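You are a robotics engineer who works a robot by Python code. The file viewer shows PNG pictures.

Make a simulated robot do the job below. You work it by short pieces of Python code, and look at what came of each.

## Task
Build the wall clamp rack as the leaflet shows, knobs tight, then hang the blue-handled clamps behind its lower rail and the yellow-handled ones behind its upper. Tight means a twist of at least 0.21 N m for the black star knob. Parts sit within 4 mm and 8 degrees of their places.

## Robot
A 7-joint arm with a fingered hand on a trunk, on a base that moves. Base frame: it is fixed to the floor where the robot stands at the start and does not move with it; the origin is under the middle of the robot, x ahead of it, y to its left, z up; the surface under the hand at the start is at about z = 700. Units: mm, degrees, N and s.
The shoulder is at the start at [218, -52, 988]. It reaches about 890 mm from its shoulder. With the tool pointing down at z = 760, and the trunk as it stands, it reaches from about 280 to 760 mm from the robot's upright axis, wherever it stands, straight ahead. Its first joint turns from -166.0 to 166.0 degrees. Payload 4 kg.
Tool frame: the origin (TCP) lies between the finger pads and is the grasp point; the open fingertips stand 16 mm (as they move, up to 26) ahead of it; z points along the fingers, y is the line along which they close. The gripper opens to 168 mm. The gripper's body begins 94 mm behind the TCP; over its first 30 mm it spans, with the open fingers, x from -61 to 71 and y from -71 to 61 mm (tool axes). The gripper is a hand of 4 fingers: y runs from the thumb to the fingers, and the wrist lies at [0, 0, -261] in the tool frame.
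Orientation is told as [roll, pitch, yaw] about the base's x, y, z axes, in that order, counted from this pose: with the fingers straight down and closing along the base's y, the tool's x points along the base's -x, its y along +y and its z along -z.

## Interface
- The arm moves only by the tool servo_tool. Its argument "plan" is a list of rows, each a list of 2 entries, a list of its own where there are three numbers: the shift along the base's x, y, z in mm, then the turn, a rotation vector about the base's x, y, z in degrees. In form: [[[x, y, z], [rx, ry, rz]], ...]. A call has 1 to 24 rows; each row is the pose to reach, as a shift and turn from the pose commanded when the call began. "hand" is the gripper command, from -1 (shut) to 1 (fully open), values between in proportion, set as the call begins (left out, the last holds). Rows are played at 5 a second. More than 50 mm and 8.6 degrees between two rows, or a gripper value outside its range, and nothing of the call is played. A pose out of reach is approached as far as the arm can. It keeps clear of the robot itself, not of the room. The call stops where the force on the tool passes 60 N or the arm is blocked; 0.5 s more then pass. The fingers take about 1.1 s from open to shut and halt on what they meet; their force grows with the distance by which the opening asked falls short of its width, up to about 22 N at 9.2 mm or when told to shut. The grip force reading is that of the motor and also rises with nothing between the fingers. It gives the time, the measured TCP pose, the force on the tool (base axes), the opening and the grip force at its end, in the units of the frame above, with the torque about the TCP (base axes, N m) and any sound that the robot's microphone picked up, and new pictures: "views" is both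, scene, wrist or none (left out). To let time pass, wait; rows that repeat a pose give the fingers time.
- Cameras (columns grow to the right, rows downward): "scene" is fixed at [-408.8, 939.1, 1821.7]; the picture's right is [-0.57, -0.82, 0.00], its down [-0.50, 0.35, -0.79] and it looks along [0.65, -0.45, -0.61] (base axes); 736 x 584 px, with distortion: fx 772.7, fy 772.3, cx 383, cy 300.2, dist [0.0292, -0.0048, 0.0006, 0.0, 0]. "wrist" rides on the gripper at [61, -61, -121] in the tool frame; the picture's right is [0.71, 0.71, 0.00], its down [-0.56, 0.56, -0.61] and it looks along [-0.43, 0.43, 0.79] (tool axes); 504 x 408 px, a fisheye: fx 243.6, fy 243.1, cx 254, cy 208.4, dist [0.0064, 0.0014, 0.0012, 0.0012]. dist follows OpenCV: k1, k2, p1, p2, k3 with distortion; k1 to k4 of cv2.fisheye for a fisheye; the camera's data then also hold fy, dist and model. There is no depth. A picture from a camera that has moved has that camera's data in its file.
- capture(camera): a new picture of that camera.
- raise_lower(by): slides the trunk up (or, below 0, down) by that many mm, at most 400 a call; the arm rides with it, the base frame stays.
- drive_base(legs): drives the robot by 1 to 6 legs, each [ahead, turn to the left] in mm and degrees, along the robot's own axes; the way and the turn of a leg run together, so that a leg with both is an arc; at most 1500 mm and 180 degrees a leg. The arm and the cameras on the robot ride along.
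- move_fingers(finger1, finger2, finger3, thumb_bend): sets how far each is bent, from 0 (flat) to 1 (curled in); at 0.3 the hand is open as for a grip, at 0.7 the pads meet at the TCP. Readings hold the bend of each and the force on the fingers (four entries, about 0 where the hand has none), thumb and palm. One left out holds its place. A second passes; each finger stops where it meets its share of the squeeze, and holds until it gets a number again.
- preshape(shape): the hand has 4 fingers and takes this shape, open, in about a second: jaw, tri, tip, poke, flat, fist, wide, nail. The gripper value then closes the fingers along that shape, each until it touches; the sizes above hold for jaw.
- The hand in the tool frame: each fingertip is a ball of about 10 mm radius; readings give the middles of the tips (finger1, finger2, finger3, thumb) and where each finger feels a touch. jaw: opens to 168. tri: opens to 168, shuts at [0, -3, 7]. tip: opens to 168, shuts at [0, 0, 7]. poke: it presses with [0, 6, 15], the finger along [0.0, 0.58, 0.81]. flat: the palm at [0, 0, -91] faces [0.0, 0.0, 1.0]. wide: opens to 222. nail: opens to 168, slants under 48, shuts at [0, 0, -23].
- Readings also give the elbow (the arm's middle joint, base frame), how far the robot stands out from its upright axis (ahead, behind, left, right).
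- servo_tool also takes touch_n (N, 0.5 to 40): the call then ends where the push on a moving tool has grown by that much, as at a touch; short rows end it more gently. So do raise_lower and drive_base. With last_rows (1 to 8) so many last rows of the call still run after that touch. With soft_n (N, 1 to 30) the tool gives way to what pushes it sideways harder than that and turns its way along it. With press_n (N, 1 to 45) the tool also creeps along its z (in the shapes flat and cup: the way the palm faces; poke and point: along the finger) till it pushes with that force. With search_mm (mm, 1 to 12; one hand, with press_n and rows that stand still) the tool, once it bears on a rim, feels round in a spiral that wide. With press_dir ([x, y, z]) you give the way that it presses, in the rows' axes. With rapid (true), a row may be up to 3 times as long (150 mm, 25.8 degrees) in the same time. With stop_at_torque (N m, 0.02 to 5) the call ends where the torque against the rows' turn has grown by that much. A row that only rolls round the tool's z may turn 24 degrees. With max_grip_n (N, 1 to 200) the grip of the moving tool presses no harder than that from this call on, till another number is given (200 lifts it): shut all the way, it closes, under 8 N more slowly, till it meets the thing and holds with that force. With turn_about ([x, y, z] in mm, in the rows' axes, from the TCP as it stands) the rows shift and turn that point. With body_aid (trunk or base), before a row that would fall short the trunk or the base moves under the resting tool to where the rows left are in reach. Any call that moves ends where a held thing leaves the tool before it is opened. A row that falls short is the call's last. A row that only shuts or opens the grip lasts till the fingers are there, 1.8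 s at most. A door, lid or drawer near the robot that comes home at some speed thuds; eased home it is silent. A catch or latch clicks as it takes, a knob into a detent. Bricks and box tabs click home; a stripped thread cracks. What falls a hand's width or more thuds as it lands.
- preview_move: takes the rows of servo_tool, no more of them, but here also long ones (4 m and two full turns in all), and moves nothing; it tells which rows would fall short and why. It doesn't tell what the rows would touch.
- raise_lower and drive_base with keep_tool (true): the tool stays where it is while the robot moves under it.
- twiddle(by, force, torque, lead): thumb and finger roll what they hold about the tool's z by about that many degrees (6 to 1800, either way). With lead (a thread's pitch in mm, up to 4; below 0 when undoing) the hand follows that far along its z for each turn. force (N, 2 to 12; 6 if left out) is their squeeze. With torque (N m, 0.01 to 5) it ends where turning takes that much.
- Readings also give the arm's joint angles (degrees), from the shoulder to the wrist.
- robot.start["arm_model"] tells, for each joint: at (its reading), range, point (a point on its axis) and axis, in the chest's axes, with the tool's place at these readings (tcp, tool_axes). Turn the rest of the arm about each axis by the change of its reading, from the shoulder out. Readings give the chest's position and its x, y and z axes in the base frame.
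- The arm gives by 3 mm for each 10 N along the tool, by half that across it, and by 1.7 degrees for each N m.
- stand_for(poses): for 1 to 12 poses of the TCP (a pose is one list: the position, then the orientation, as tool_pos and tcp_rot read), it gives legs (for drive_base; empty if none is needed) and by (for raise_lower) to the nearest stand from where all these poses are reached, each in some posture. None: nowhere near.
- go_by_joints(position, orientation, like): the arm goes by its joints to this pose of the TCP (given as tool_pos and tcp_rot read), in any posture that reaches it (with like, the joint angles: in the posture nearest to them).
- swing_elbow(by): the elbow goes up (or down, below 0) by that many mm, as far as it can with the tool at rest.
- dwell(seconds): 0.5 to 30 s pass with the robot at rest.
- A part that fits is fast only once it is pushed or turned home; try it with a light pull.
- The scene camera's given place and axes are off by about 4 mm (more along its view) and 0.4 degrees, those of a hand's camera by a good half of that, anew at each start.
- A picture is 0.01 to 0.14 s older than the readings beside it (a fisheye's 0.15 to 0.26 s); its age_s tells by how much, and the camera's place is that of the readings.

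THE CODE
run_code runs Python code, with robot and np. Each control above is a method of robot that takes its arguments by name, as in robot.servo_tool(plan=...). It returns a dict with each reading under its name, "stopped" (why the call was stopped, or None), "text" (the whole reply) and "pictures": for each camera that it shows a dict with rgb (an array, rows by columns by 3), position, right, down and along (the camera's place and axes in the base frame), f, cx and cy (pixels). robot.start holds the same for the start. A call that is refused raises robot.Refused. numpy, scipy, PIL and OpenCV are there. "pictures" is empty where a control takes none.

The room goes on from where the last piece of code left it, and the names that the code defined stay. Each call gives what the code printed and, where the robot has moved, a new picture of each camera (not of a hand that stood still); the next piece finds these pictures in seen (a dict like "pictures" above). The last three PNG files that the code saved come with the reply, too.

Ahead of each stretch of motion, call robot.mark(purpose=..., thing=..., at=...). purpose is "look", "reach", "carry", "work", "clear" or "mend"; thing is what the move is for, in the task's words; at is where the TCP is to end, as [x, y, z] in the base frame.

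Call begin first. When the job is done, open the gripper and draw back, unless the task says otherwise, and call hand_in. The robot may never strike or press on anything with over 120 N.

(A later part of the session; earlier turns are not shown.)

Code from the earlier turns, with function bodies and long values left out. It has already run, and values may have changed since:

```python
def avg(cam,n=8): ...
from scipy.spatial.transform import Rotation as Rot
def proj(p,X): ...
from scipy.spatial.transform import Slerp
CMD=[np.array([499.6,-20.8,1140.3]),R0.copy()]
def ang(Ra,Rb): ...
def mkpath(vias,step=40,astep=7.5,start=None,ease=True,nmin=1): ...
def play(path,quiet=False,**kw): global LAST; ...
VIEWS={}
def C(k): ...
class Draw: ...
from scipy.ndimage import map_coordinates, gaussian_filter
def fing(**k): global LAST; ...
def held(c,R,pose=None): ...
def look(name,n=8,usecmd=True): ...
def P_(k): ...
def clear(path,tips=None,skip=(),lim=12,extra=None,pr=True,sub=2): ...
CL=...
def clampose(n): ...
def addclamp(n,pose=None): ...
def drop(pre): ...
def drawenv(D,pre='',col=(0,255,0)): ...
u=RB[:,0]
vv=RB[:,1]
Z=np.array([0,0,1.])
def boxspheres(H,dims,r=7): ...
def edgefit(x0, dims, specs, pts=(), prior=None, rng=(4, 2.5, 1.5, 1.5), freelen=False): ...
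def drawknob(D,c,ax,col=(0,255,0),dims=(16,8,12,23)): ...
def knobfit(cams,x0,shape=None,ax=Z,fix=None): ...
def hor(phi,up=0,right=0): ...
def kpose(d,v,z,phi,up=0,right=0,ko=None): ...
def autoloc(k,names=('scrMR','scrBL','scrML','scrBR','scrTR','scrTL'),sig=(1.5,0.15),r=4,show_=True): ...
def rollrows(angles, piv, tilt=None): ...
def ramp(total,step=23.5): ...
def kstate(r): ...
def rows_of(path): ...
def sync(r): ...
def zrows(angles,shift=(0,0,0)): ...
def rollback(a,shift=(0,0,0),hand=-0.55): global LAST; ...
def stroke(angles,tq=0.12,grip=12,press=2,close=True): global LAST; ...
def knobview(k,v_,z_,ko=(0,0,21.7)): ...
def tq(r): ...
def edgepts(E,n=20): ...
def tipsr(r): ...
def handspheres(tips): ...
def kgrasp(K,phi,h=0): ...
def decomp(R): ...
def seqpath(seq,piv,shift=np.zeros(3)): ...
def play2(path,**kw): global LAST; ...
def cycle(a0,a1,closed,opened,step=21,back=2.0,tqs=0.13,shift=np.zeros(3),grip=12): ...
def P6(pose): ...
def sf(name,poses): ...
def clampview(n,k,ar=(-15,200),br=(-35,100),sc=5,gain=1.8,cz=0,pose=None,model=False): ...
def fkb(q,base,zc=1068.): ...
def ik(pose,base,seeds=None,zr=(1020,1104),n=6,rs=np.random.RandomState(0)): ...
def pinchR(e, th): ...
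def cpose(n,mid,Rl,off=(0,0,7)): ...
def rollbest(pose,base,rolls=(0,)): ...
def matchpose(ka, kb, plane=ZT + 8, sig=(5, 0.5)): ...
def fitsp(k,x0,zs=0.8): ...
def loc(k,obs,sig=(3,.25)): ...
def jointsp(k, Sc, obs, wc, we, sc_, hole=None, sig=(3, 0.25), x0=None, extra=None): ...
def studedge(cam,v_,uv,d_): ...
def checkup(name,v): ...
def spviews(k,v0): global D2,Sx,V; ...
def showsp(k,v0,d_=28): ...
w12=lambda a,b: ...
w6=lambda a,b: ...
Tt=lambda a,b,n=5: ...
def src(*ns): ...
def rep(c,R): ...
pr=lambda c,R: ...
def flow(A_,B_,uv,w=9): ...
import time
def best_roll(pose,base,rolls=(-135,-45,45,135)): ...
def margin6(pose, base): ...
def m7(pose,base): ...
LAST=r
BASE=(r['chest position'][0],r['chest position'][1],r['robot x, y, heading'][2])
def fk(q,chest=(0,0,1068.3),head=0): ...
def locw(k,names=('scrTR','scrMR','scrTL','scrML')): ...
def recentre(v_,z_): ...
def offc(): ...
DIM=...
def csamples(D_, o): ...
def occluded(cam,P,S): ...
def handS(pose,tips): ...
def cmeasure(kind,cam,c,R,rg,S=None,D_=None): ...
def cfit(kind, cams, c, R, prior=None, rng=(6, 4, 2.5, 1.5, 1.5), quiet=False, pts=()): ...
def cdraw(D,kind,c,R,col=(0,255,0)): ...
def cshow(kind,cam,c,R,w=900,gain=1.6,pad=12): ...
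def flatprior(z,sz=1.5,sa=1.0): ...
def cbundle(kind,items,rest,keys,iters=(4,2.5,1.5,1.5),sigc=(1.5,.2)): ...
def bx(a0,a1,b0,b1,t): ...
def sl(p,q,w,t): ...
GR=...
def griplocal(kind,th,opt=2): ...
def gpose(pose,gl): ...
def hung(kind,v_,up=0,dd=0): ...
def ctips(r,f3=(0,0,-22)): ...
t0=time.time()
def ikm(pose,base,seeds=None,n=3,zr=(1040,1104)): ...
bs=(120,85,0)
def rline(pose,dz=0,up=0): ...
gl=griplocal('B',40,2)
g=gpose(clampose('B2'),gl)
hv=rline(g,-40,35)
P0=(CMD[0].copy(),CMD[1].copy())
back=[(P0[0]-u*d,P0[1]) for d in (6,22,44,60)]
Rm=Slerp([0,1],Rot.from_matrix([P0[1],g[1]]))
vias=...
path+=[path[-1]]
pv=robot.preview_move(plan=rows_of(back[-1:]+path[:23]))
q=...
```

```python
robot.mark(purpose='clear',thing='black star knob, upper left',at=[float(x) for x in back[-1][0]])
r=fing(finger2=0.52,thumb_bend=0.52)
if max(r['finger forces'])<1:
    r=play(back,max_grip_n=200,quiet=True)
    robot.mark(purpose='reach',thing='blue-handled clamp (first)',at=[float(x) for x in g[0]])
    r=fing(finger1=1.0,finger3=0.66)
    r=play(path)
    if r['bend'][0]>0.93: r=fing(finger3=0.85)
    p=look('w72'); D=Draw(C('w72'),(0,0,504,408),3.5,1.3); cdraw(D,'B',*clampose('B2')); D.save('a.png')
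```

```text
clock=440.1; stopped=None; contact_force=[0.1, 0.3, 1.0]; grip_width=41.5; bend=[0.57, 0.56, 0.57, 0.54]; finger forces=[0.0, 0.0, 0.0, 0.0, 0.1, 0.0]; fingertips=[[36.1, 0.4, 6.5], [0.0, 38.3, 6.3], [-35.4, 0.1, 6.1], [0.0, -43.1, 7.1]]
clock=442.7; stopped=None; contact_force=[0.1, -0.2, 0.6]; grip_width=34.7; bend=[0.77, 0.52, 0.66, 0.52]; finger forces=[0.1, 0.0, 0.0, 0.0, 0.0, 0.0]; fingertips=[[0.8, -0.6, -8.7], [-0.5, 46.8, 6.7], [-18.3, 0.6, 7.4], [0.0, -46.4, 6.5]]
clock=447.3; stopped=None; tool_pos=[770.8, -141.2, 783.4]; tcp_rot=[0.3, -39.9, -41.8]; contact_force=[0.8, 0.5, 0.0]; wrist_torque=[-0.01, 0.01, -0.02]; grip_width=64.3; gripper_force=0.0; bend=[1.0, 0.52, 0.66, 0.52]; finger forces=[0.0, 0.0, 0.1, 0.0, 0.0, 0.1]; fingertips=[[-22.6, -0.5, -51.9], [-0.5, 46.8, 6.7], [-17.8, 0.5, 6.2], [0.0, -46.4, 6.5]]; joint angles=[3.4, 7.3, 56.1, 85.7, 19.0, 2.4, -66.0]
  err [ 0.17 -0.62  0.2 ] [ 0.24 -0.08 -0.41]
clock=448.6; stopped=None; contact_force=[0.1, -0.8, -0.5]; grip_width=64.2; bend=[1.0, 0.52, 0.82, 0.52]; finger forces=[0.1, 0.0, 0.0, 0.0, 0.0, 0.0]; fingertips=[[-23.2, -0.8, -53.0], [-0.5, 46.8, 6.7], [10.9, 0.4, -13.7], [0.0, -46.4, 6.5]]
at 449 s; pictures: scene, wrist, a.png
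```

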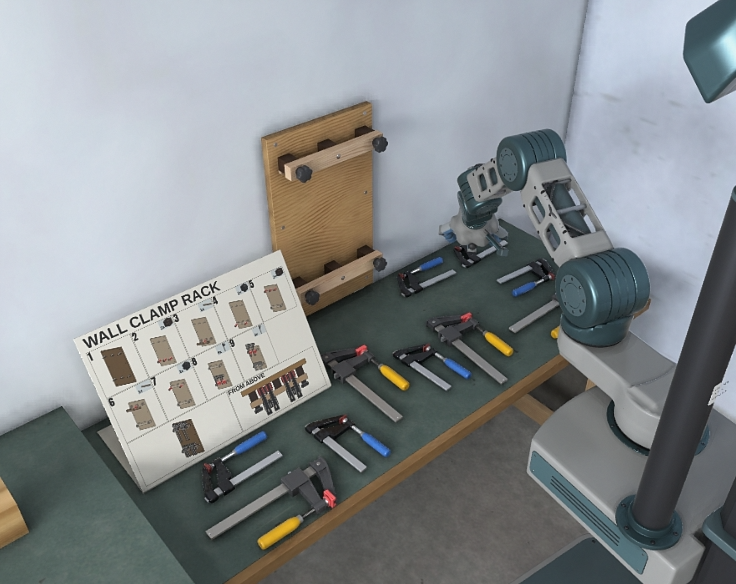

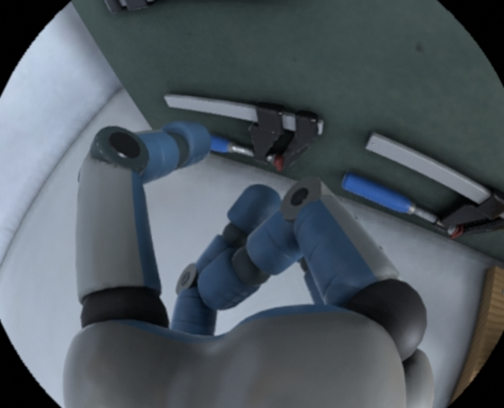

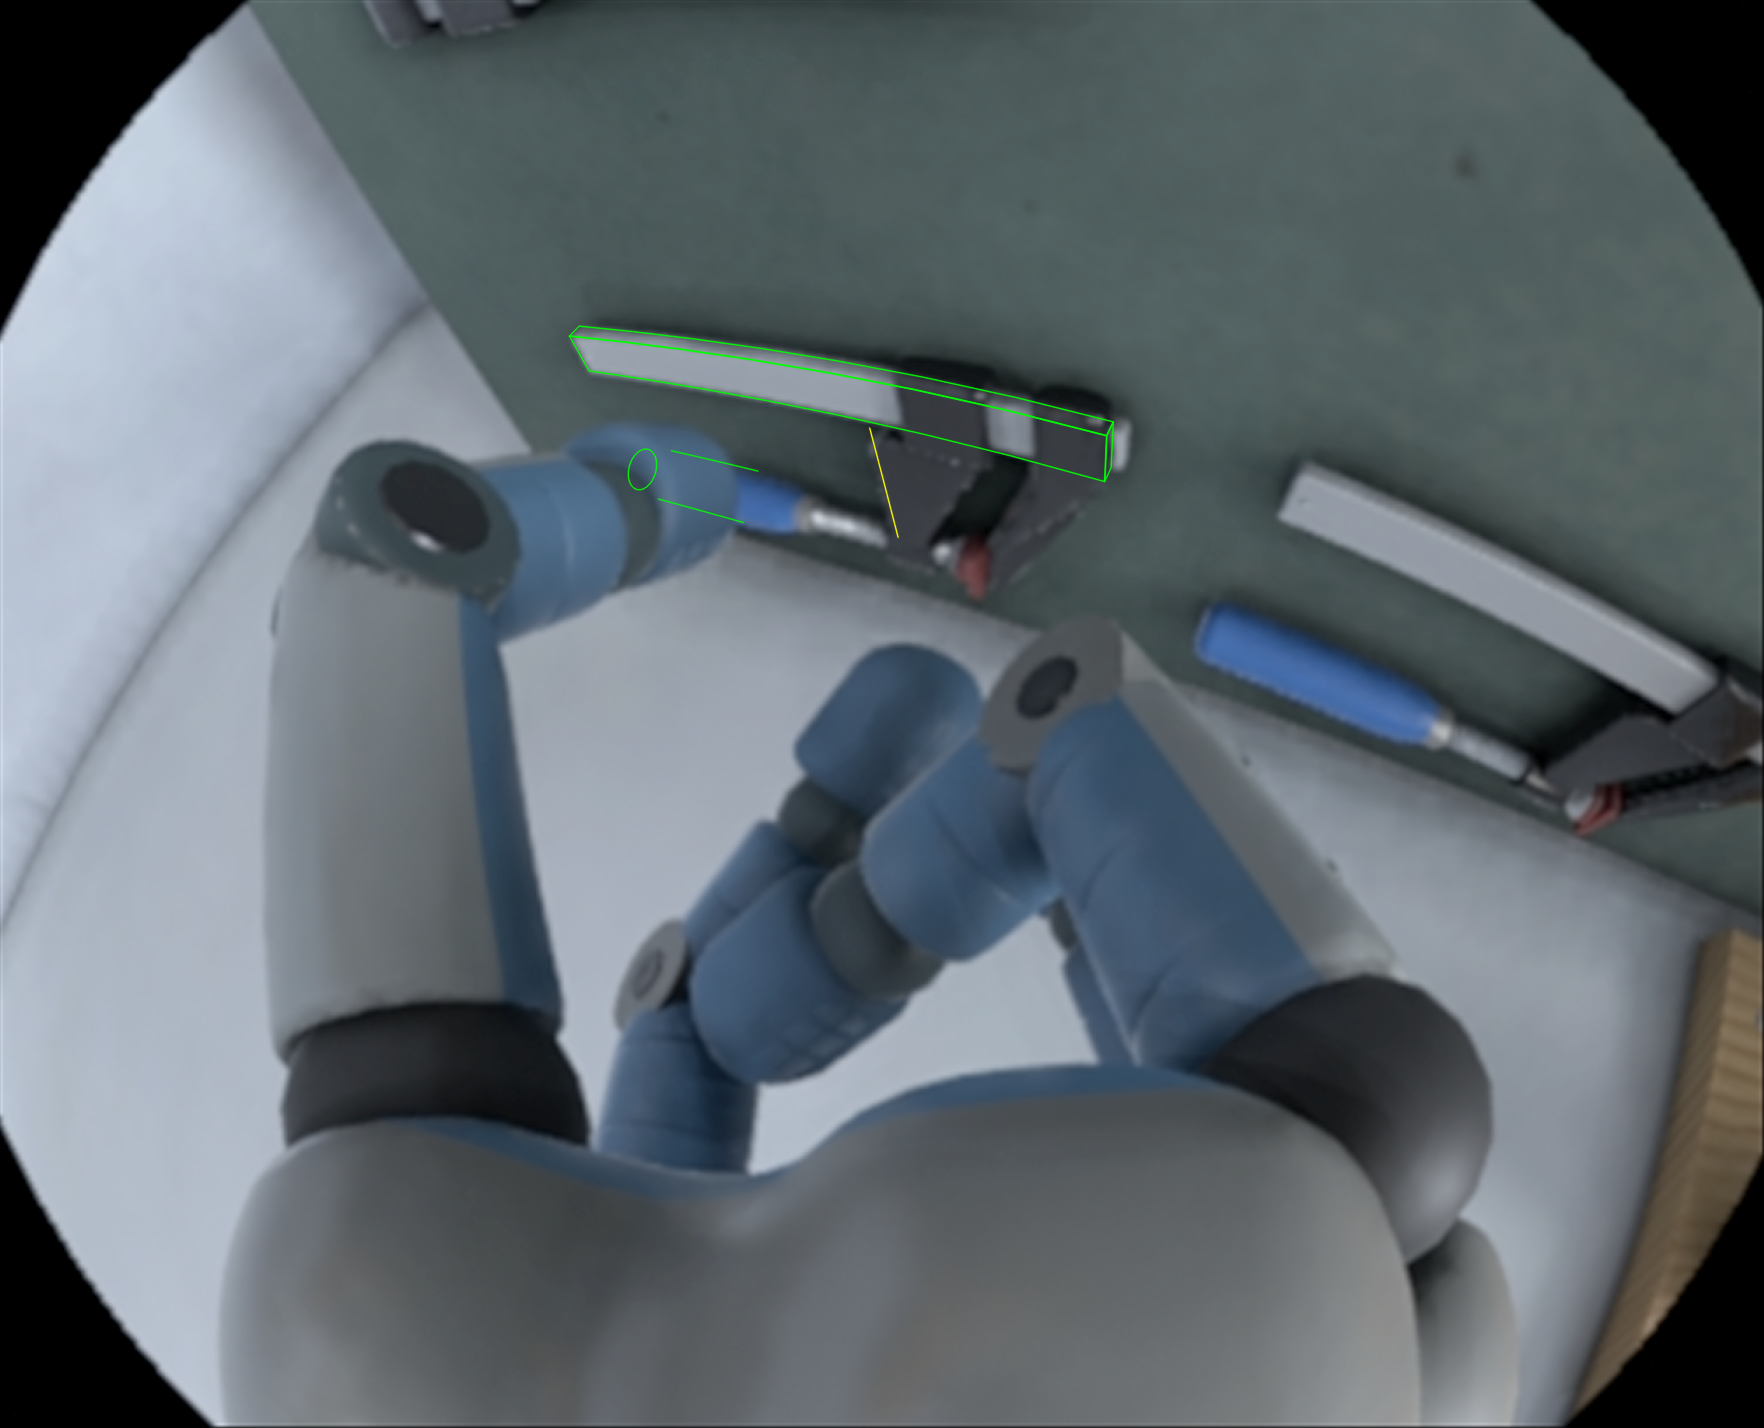

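```python
_cs0=csamples
def csamples(D_,o):
    Lp,T,lb=_cs0(D_,o); out=[]; w,t=D_['w']/2,D_['t']/2
    if D_['L']<200 and o[0]<0.6*abs(o[2]) and abs(o[2])>0.35*abs(o[1]):
        fe=o[0]<0
        for sc in(-1,1):
            if (sc*(o[2]-sc*t)>0)!=fe:
                for b in(-.5,-.2,.2): out.append((0,b*w,sc*t))
    if out: Lp=np.vstack([Lp,out]); T=np.vstack([T,[[0,1.,0]]*len(out)]); lb=np.r_[lb,['head']*len(out)]
    return Lp,T,lb
def tablefit(n,k,z=709.,sz=2.0,pose=None,rng=(6,4,2.5,1.5,1.5)):
    cam=C(k); c,R=pose or clampose(n)
    pr=lambda c,R:np.r_[((c+R@np.array([80.,0,0]))[2]-z)/sz,(np.degrees(R[2,0])-0.9)/.3,(np.degrees(R[2,1])-1.5)/.7]
    c,R=cfit(n[0],[(cam,handS(P_(k),VIEWS[k]['tips']),.5,1)],c,R,pr,rng=rng)
    print(n,k,c,np.degrees(np.arctan2(R[1,0],R[0,0])).round(1),np.degrees(R[2,:2])); return c,R
c,R=clampose('B2'); c,R=tablefit('B2','w72',pose=(c-R[:,0]*2,R)); c1,R1=tablefit('B1','w72')
D=cshow('B',C('w72'),c,R,1500,2.2)
for b in (GR['B']['lo'],GR['B']['hi']): D.ball(c+R@np.r_[b,3.2],9.5,(255,0,0))
D.save('a.png')
```

```text
fisheye {'bar': (32, 0.05), 'head': (3, 0.33), 'tail': (5, 0.09)}
B2 w72 [ 777.97 -127.78  705.82] -83.4 [0.8  1.44]
   fisheye {'bar': (32, 0.1), 'handle': (16, 0.74), 'hend': (2, 0.91), 'tail': (5, 0.2)}
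B1 w72 [766.97  70.32 704.72] -89.9 [1.17 2.16]
at 449 s; pictures: a.png
```

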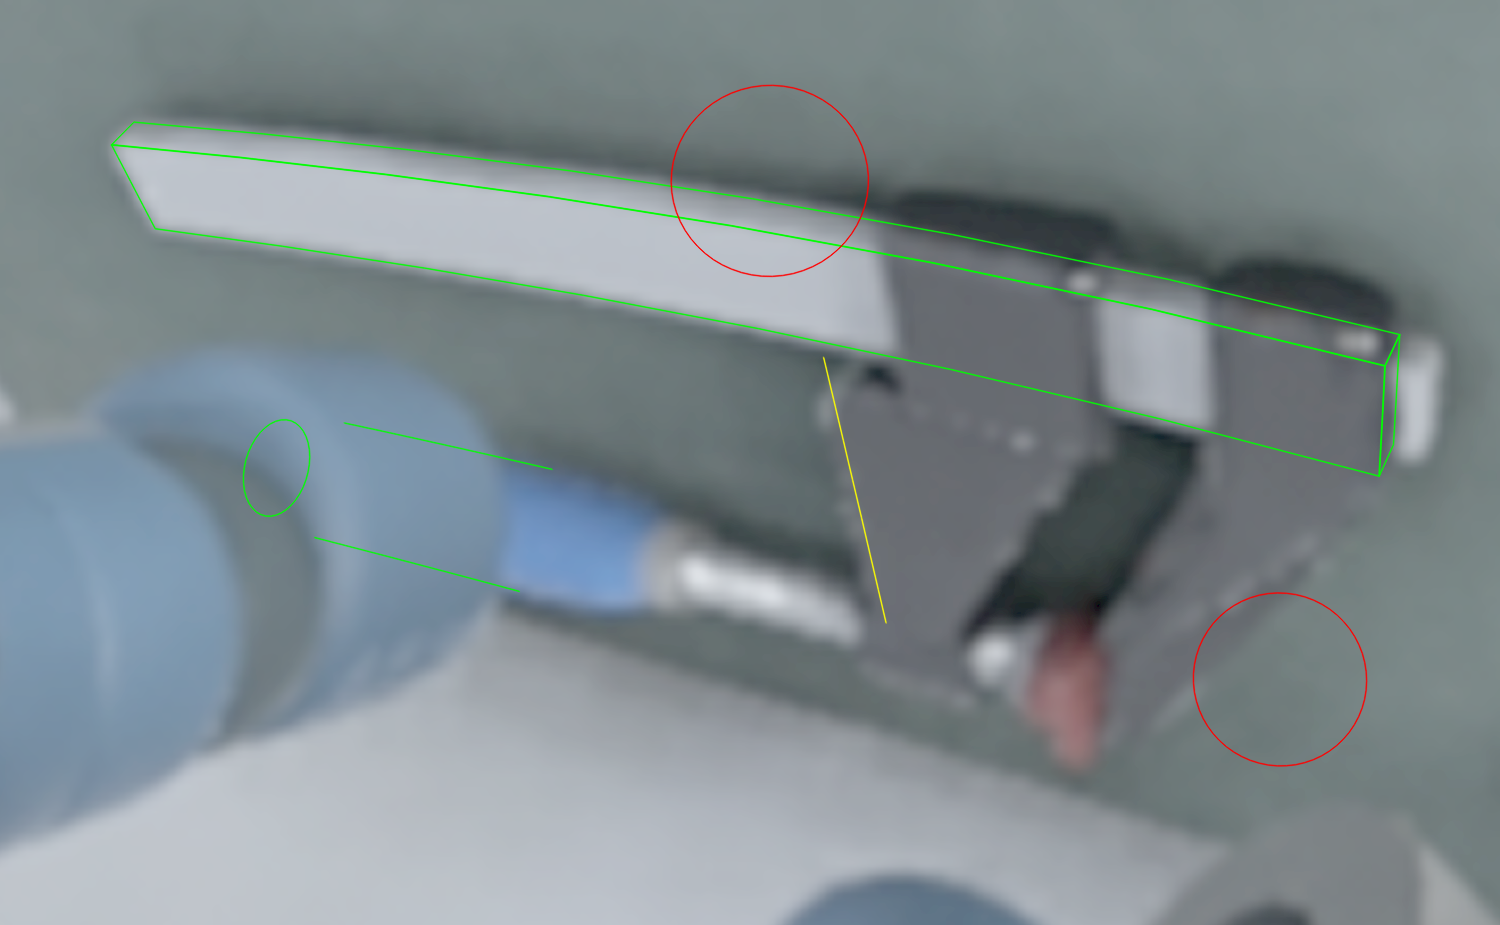

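```python
def cmeasure(kind,cam,c,R,rg,S=None,D_=None):
    D_=D_ or DIM[kind]; Lp,T,lb=csamples(D_,R.T@(cam['position']-c)); P=c+Lp@R.T
    uv=proj(cam,P); t=proj(cam,P+T@R.T*.5)-uv; t/=np.linalg.norm(t,axis=1)[:,None]+1e-9; n=np.stack([-t[:,1],t[:,0]],1)
    if '_f' not in cam: cam['_f']=[gaussian_filter(cam['rgb'][...,i].astype(float),0.5) for i in range(3)]
    ss=np.arange(-rg-.5,rg+.51,.1); g=0; gs=0
    for f in cam['_f']:
        val=np.mean([map_coordinates(f,[(uv[:,None]+n[:,None]*ss[None,:,None]+t[:,None]*k)[...,1],(uv[:,None]+n[:,None]*ss[None,:,None]+t[:,None]*k)[...,0]],order=3,mode='nearest') for k in(-.8,0,.8)],0)
        dv=val[:,10:]-val[:,:-10]; g=g+dv**2; gs=gs+dv
    inw=np.sign(((proj(cam,P+R[:,0])-uv)*n).sum(1))
    hd=lb=='head'; g[hd]*=(gs[hd]*inw[hd,None]>0)
    g=g*np.exp(-.5*(ss[5:-5]/(1.3*rg))**2)
    i=g.argmax(1); H,W=cam['rgb'].shape[:2]
    ok=(i>0)&(i<g.shape[1]-1)&(g.max(1)>40)&(uv[:,0]>3)&(uv[:,1]>3)&(uv[:,0]<W-4)&(uv[:,1]<H-4)&~occluded(cam,P,S)
    if cam['model']=='fisheye': ok&=np.hypot(uv[:,0]-254,uv[:,1]-208)<268
    wt=np.array([{'bar':.5,'handle':.6}.get(l,1.) for l in lb])
    return Lp[ok],(uv+n*ss[5:-5][i][:,None])[ok],(n*wt[:,None])[ok],lb[ok],ok
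c,R=clampose('B2'); c,R=tablefit('B2','w72',pose=(c-R[:,0]*2,R)); c1,R1=tablefit('B1','w72')
D=cshow('B',C('w72'),c,R,1500,2.2)
for b in (GR['B']['lo'],GR['B']['hi']): D.ball(c+R@np.r_[b,3.2],9.5,(255,0,0))
D.save('a.png')
```

```text
fisheye {'bar': (32, 0.05), 'head': (3, 0.11), 'tail': (5, 0.1)}
B2 w72 [ 774.79 -123.79  708.18] -83.5 [0.95 1.4 ]
   fisheye {'bar': (32, 0.11), 'handle': (16, 0.5), 'hend': (2, 0.46), 'tail': (5, 0.19)}
B1 w72 [766.24  70.13 706.16] -90.2 [1.18 1.97]
at 449 s; pictures: a.png
```

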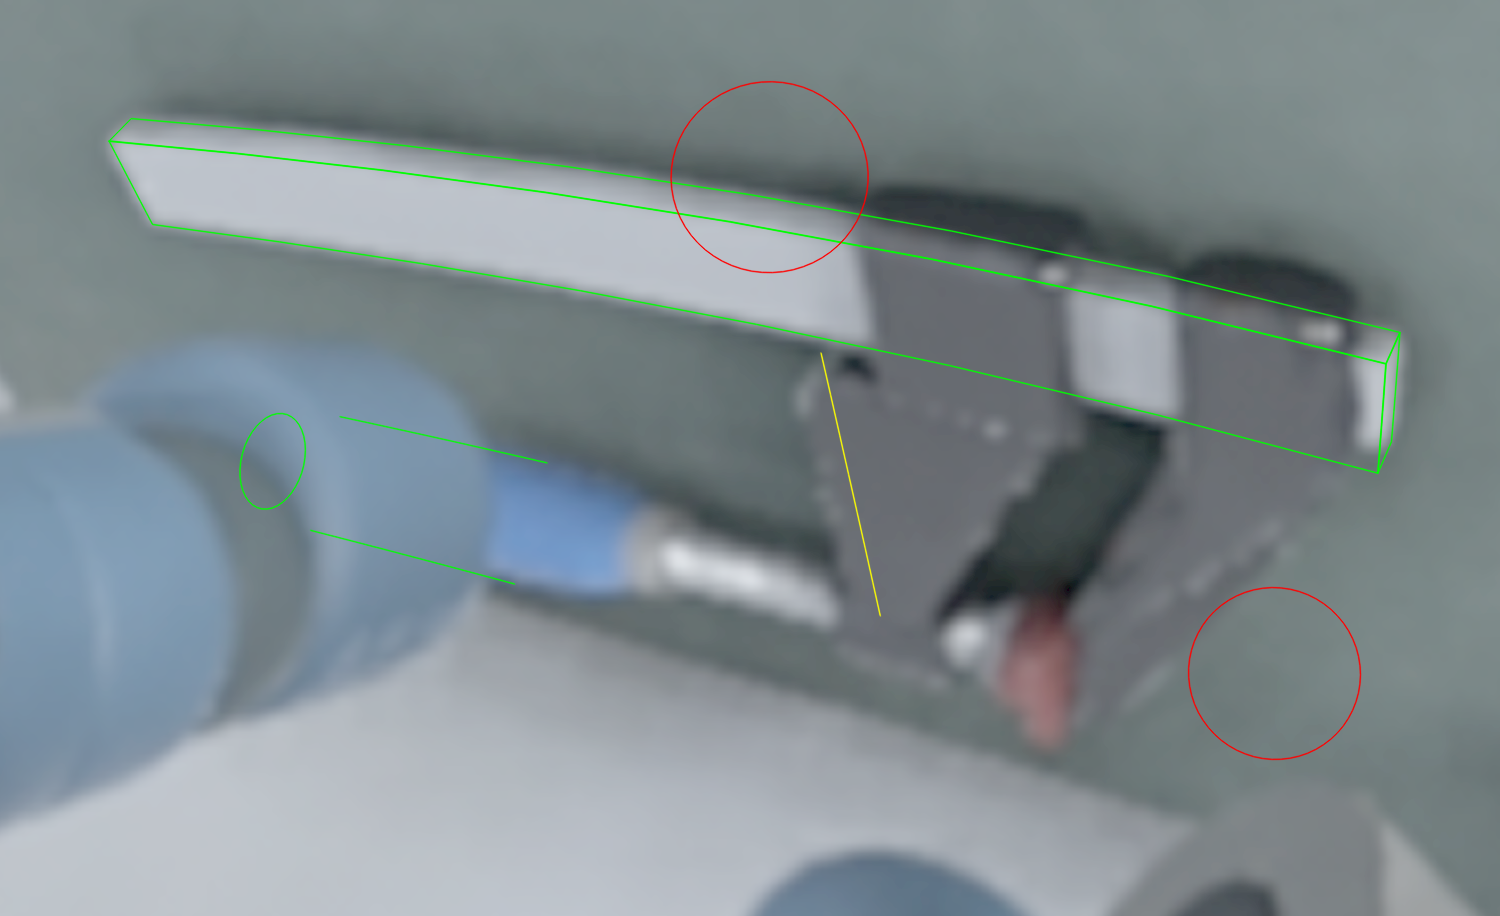

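```python
GR['B'].update(lo=np.array([62.,-15.]),hi=np.array([10.5,41.8]),ar=63.5)
def setcl(n,c,R): CL[n]=[float(c[0]),float(c[1]),float(np.degrees(np.arctan2(R[1,0],R[0,0])))]; drop(n); addclamp(n)
setcl('B2',c,R); gl=griplocal('B',40,2); g=gpose(clampose('B2'),gl)
pre=mkpath([rline(g,-10,16),rline(g,0,6)],step=22,astep=7); dn=[rline(g,0,h) for h in (4,2.5,1,-.5,-2,-3.5,-5)]
clear(pre+dn[:3],tips=LAST['fingertips'],lim=8)
robot.mark(purpose='reach',thing='blue-handled clamp (first)',at=[float(x) for x in g[0]])
r=play(pre,quiet=True); r=play(dn,touch_n=2); print('height',CMD[0]-g[0],r['touch'] if 'touch' in r else None)
p=look('w73',usecmd=False); c2,R2=tablefit('B2','w73',sz=3); D=cshow('B',C('w73'),c2,R2,1500,2.2); D.save('a.png')
tp=P_('w73'); print([ (R2.T@(tp[0]+tp[1]@np.array(LAST['fingertips'][i])-c2)).round(1) for i in (3,1,2)])
```

```text
clear {'B2fj': (-2.9, 'f3t', 6), 'table': (1.4, 'f2t', 6), 'B2bar': (0.8, 'f3t', 6), 'B2fj2': (3.4, 'f3t', 6), 'B2col': (1.7, 'f3t', 6)}
!! resync; aim was [ 788.85 -155.31  712.56] [ -0.   -40.   -41.26] | clock: 451.7
clock=451.7; stopped=stopped in row 7: the force on the tool changed by as much as was asked; the commanded pose now lies on the row's line, as far along as the tool got; tool_pos=[788.8, -155.8, 717.1]; tcp_rot=[0.3, -39.8, -41.7]; contact_force=[-0.4, -0.2, 0.9]; wrist_torque=[0.01, -0.01, 0.0]; grip_width=64.8; gripper_force=0.3; bend=[1.0, 0.52, 0.84, 0.52]; finger forces=[0.0, 0.1, 0.5, 0.0, 0.2, 0.1]; fingertips=[[-21.9, 0.0, -51.6], [-0.5, 46.8, 6.7], [14.1, 0.1, -18.6], [-0.4, -47.8, 7.2]]; joint angles=[5.5, 5.8, 71.1, 71.1, 18.6, 1.9, -66.4]
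height [-0.05 -0.49 -0.46] [None, None, [20.5, -1.7, -9.3], None]
   fisheye {'handle': (1, 0.0)}
B2 w73 [ 791.48 -457.72  707.74] -70.0 [0.9 1.5]
[array([-257.4,   62. ,    6.2]), array([-302.6,  145.1,    5.5]), array([-304.3,   91.2,   16.9])]
at 452 s; pictures: scene, wrist, a.png
```

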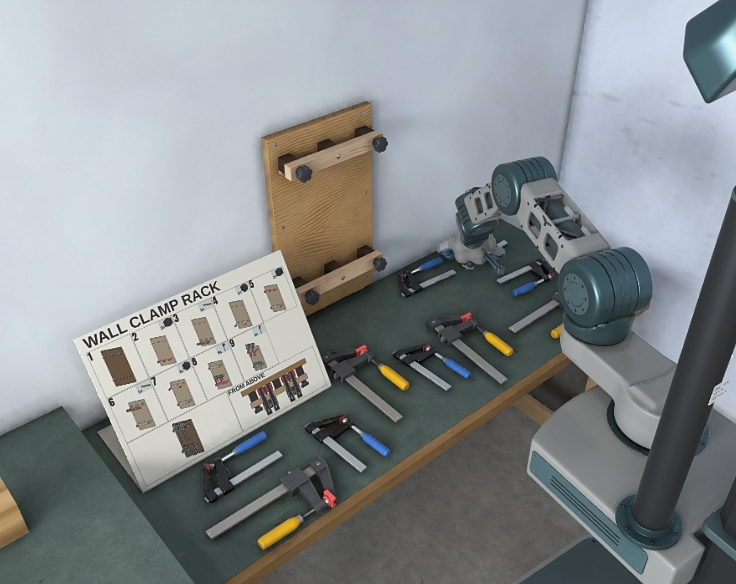

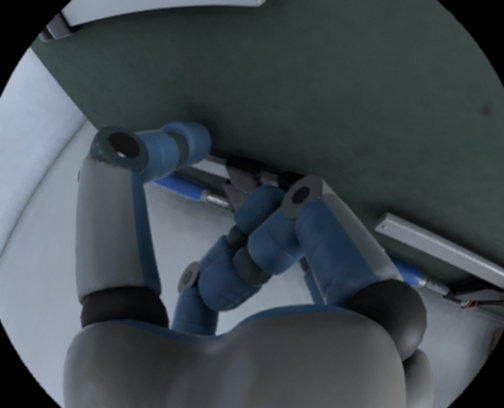

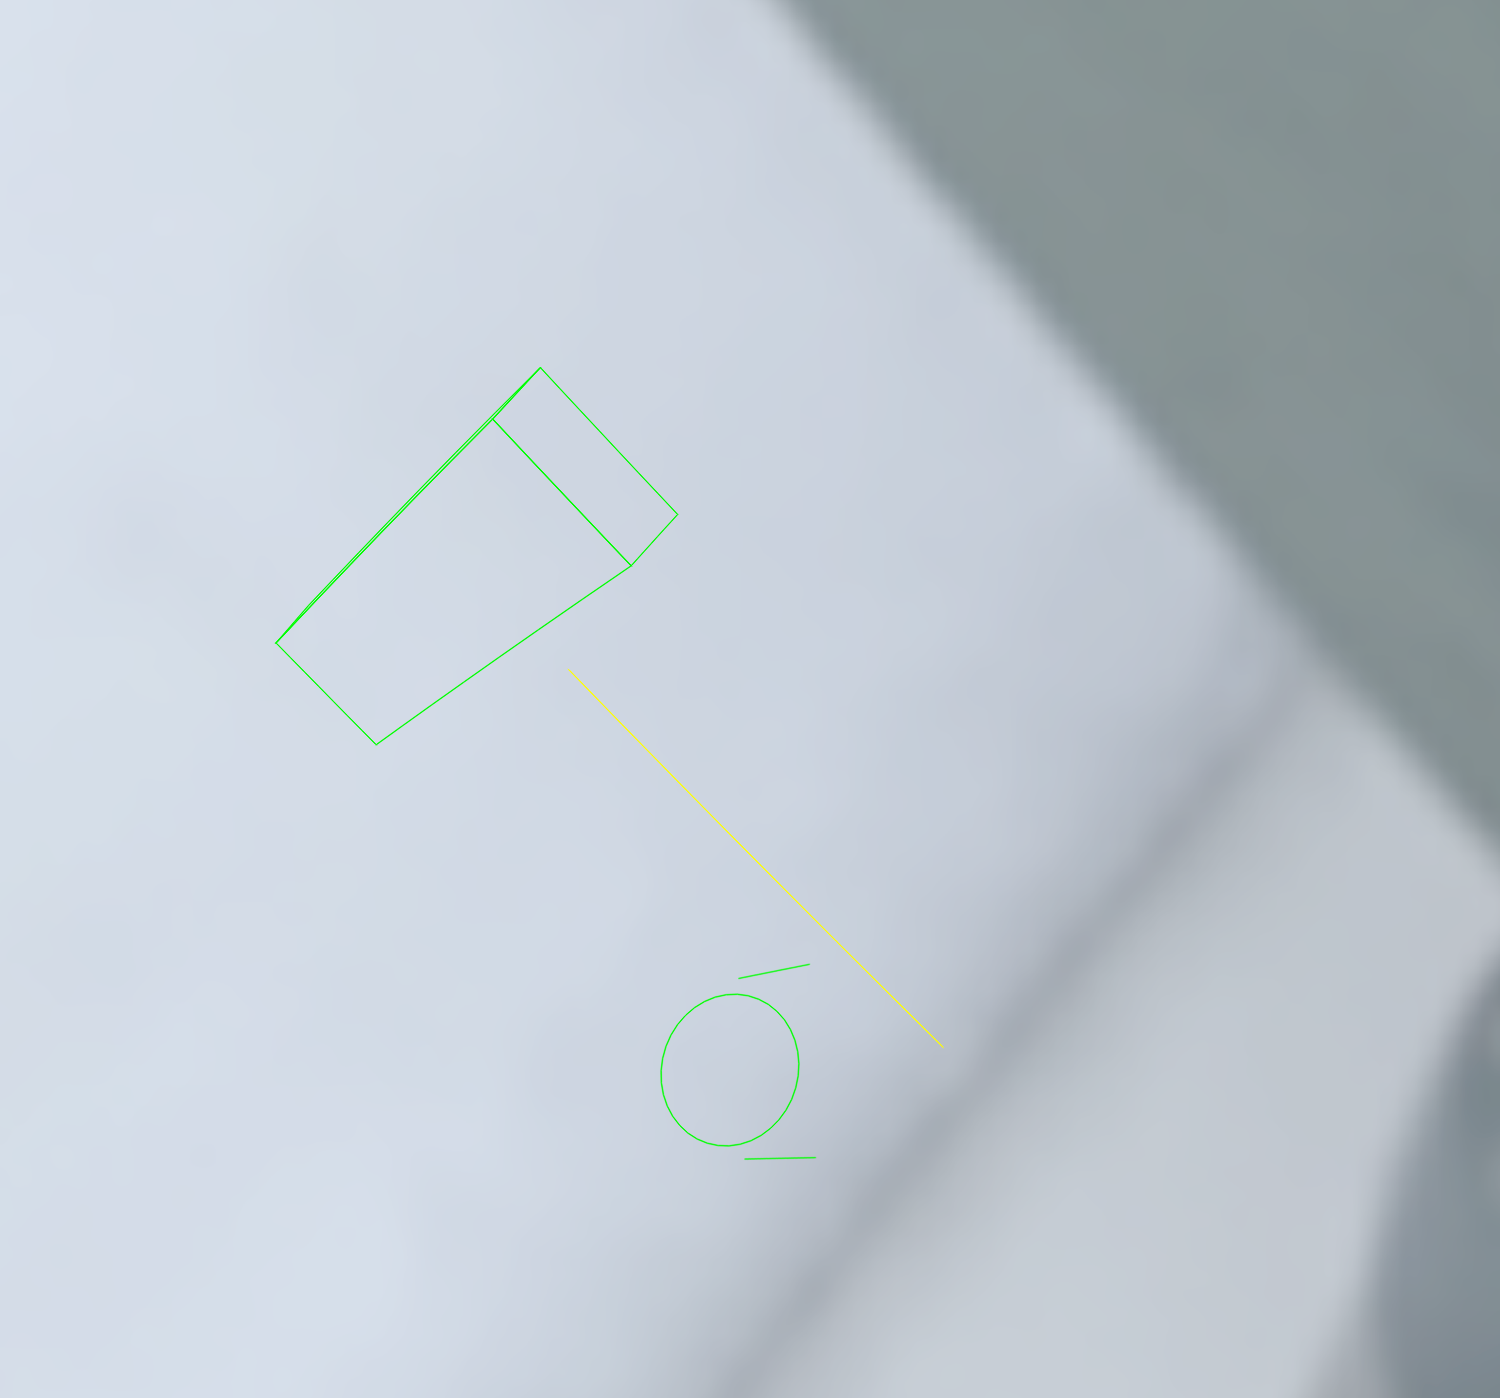

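```python
cam=C('w73'); D=Draw(cam,(140,100,340,240),9,2.2); cdraw(D,'B',c,R); drawenv(D,'B2col',(255,0,0)); drawenv(D,'B2screw',(255,0,0))
tp=P_('w73')
for i in (3,2): D.ball(tp[0]+tp[1]@np.array(LAST['fingertips'][i]),10,(0,255,255))
D.save('a.png'); print([ (R.T@(tp[0]+tp[1]@np.array(LAST['fingertips'][i])-c)).round(1) for i in (3,1,2)])
```

```text
[array([ 68.9, -21.1,   2.7]), array([ 5.6, 49.2,  2.8]), array([16.6, -3.7, 13.8])]
at 452 s; pictures: a.png
```

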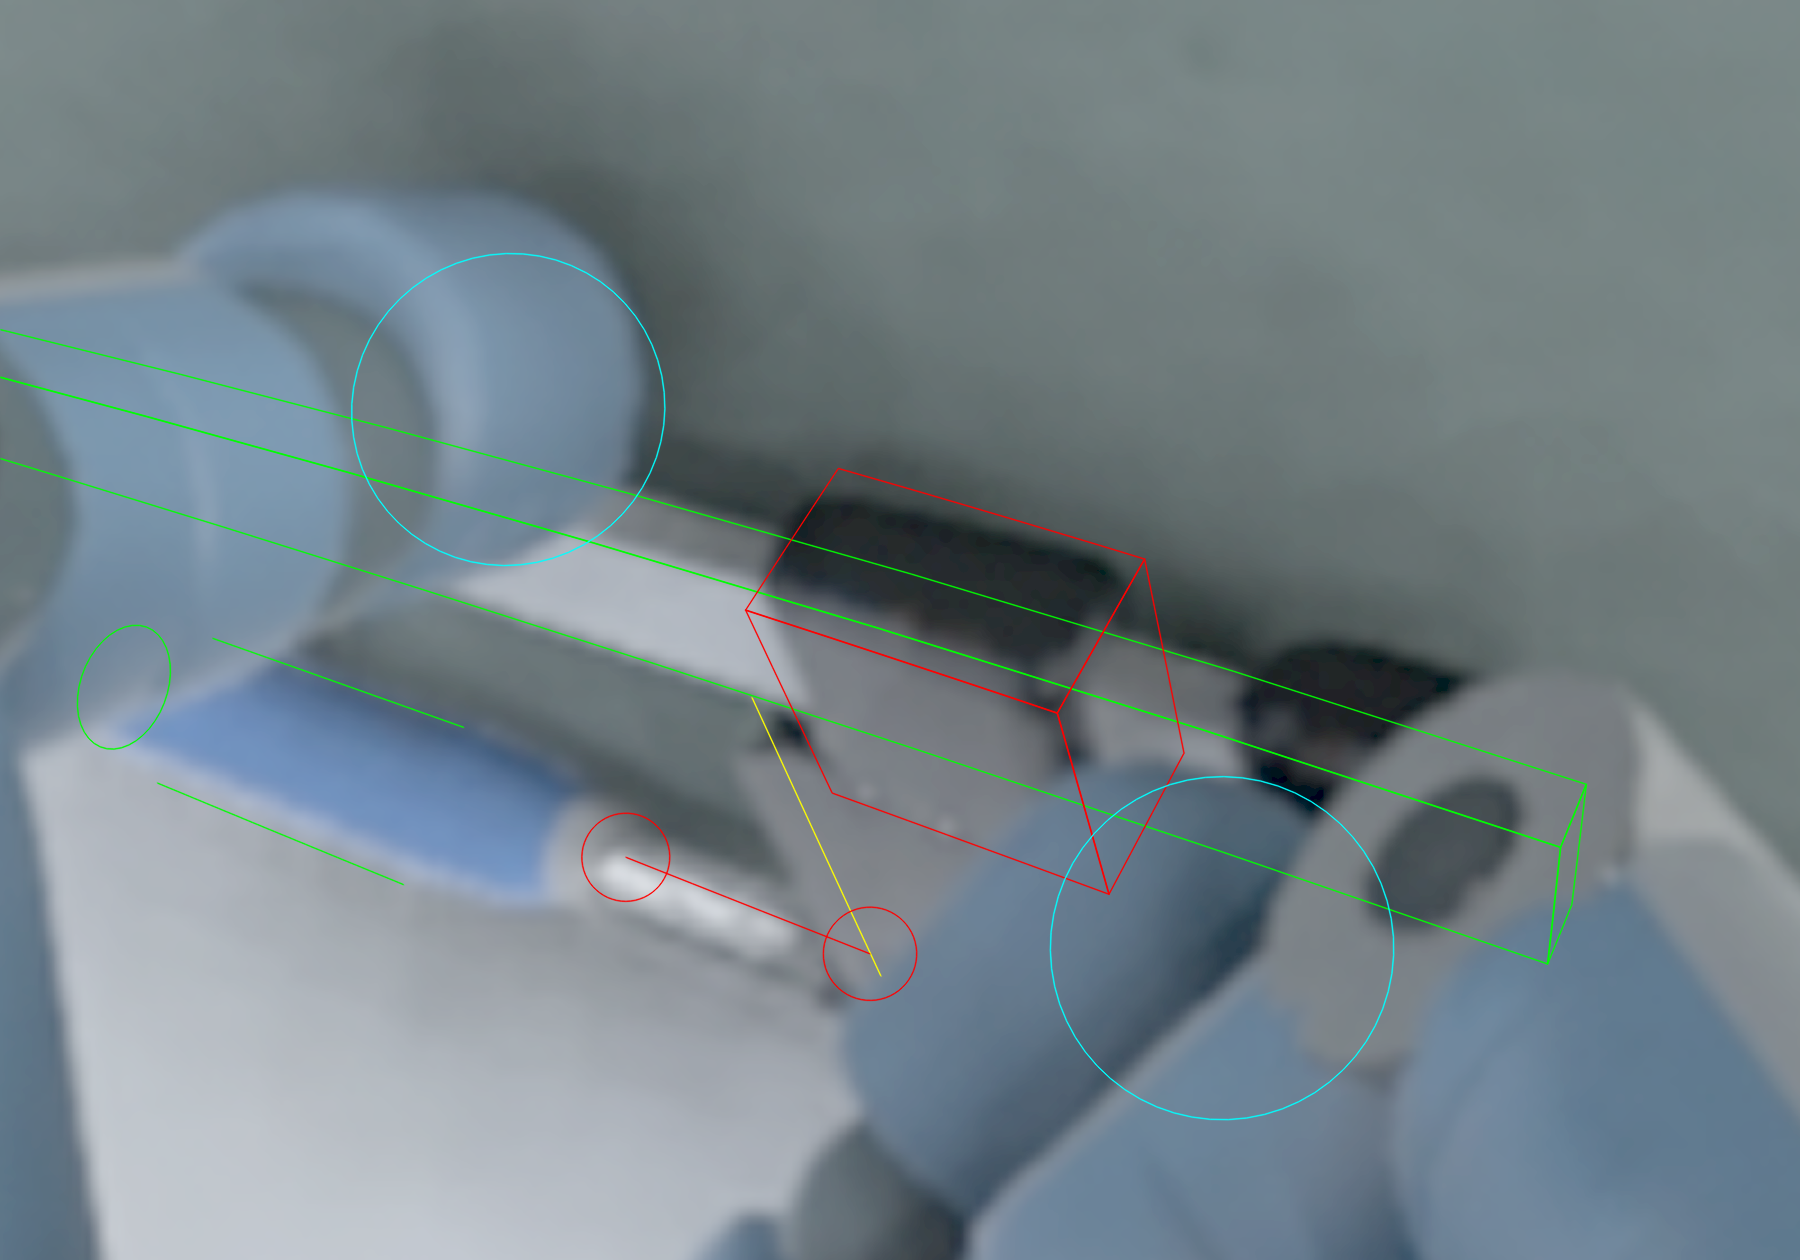

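```python
r=fing(finger2=0.66,thumb_bend=0.64); print(r.get('touch'),r.get('mean force'))
pb=avg('wrist',6); cam={**C('w73'),'rgb':pb['rgb']}; D=Draw(cam,(140,100,340,240),7,2.2); cdraw(D,'B',c,R); D.save('a.png')
```

```text
clock=452.9; stopped=None; contact_force=[-3.4, -0.1, 7.0]; grip_width=61.4; bend=[1.0, 0.54, 0.84, 0.63]; finger forces=[0.0, 6.3, 0.0, 0.1, 7.3, 0.0]; fingertips=[[-23.3, -0.2, -52.7], [0.3, 41.9, 12.1], [14.1, -0.1, -17.6], [0.5, -33.7, 10.9]]
[None, [0.0, 38.0, 16.5], None, [1.4, -29.6, 17.5]] [-1.8, 0.14, 4.21]
at 453 s; pictures: scene, wrist, a.png
```

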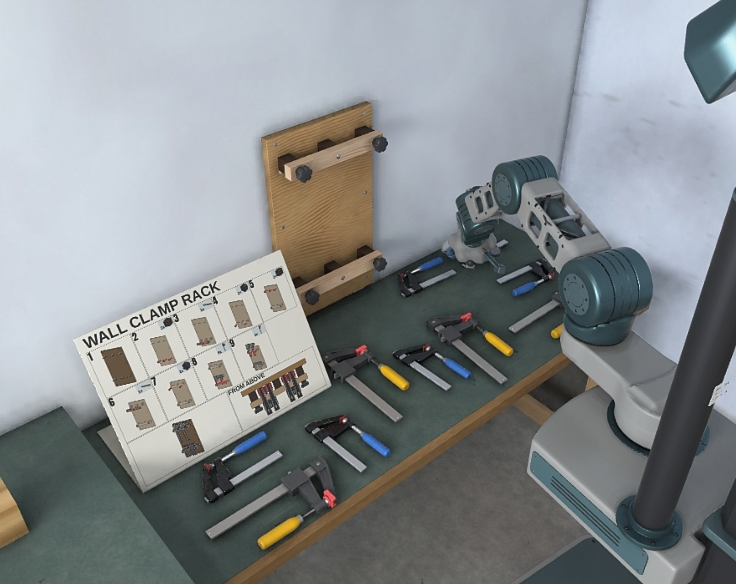

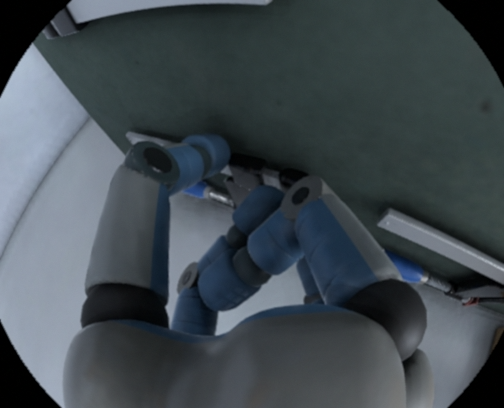

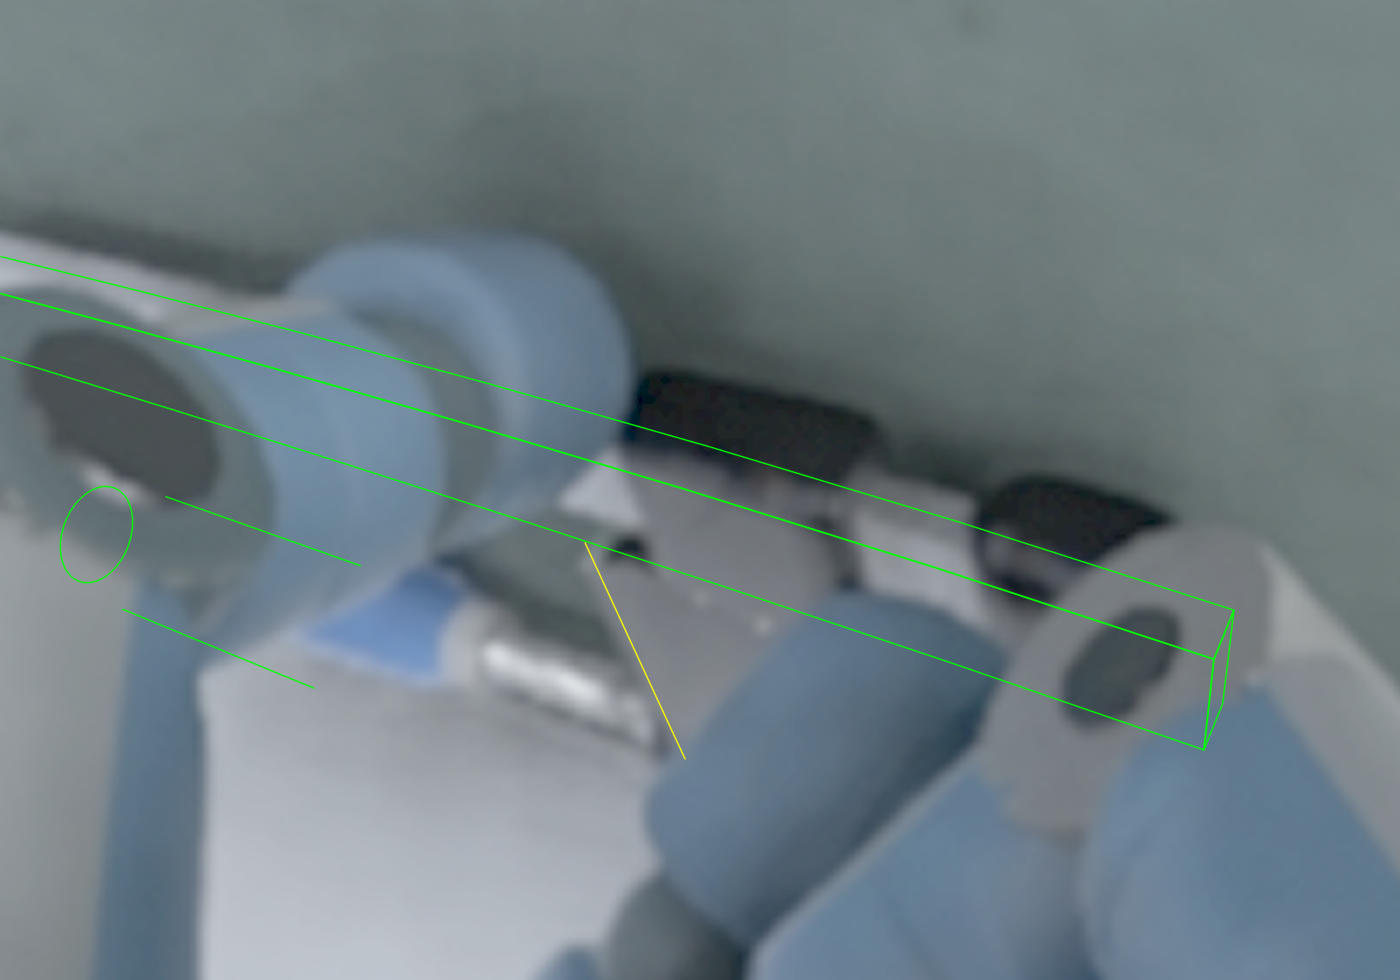

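```python
P0=(CMD[0].copy(),CMD[1].copy())
robot.mark(purpose='carry',thing='blue-handled clamp (first) to the lower rail',at=[float(x) for x in gpose(hung('B',68),gl)[0]])
r=play([rline(P0,0,h) for h in (2,5,9,14,17,17)]); print(r.get('touch'),r.get('mean force'))
p=look('w74'); cam=C('w74'); D=Draw(cam,(100,90,340,240),7,2.2); tp=P_('w74'); H0=held(c,R,P_('w73')); cdraw(D,'B',tp[0]+tp[1]@H0[0],tp[1]@H0[1]); D.save('a.png')
```

```text
!! resync; aim was [ 788.8 -155.8  734.1] [  0.3 -39.8 -41.7] | clock: 454.5
clock=454.5; stopped=stopped in row 6: the held thing left the tool; the commanded pose is now the measured one; tool_pos=[789.3, -154.3, 731.8]; tcp_rot=[0.4, -39.8, -41.8]; contact_force=[0.1, 0.1, -0.3]; wrist_torque=[-0.04, 0.01, 0.02]; grip_width=56.9; gripper_force=0.0; bend=[1.0, 0.57, 0.84, 0.66]; finger forces=[0.0, 0.0, 0.0, 0.0, 0.1, 0.0]; fingertips=[[-23.3, -0.2, -52.7], [-0.2, 33.9, 11.3], [14.1, -0.1, -17.6], [-0.1, -24.7, 10.5]]; joint angles=[5.4, 6.0, 68.4, 73.1, 18.6, 2.5, -66.6]
None None
at 454 s; pictures: scene, wrist, a.png
```

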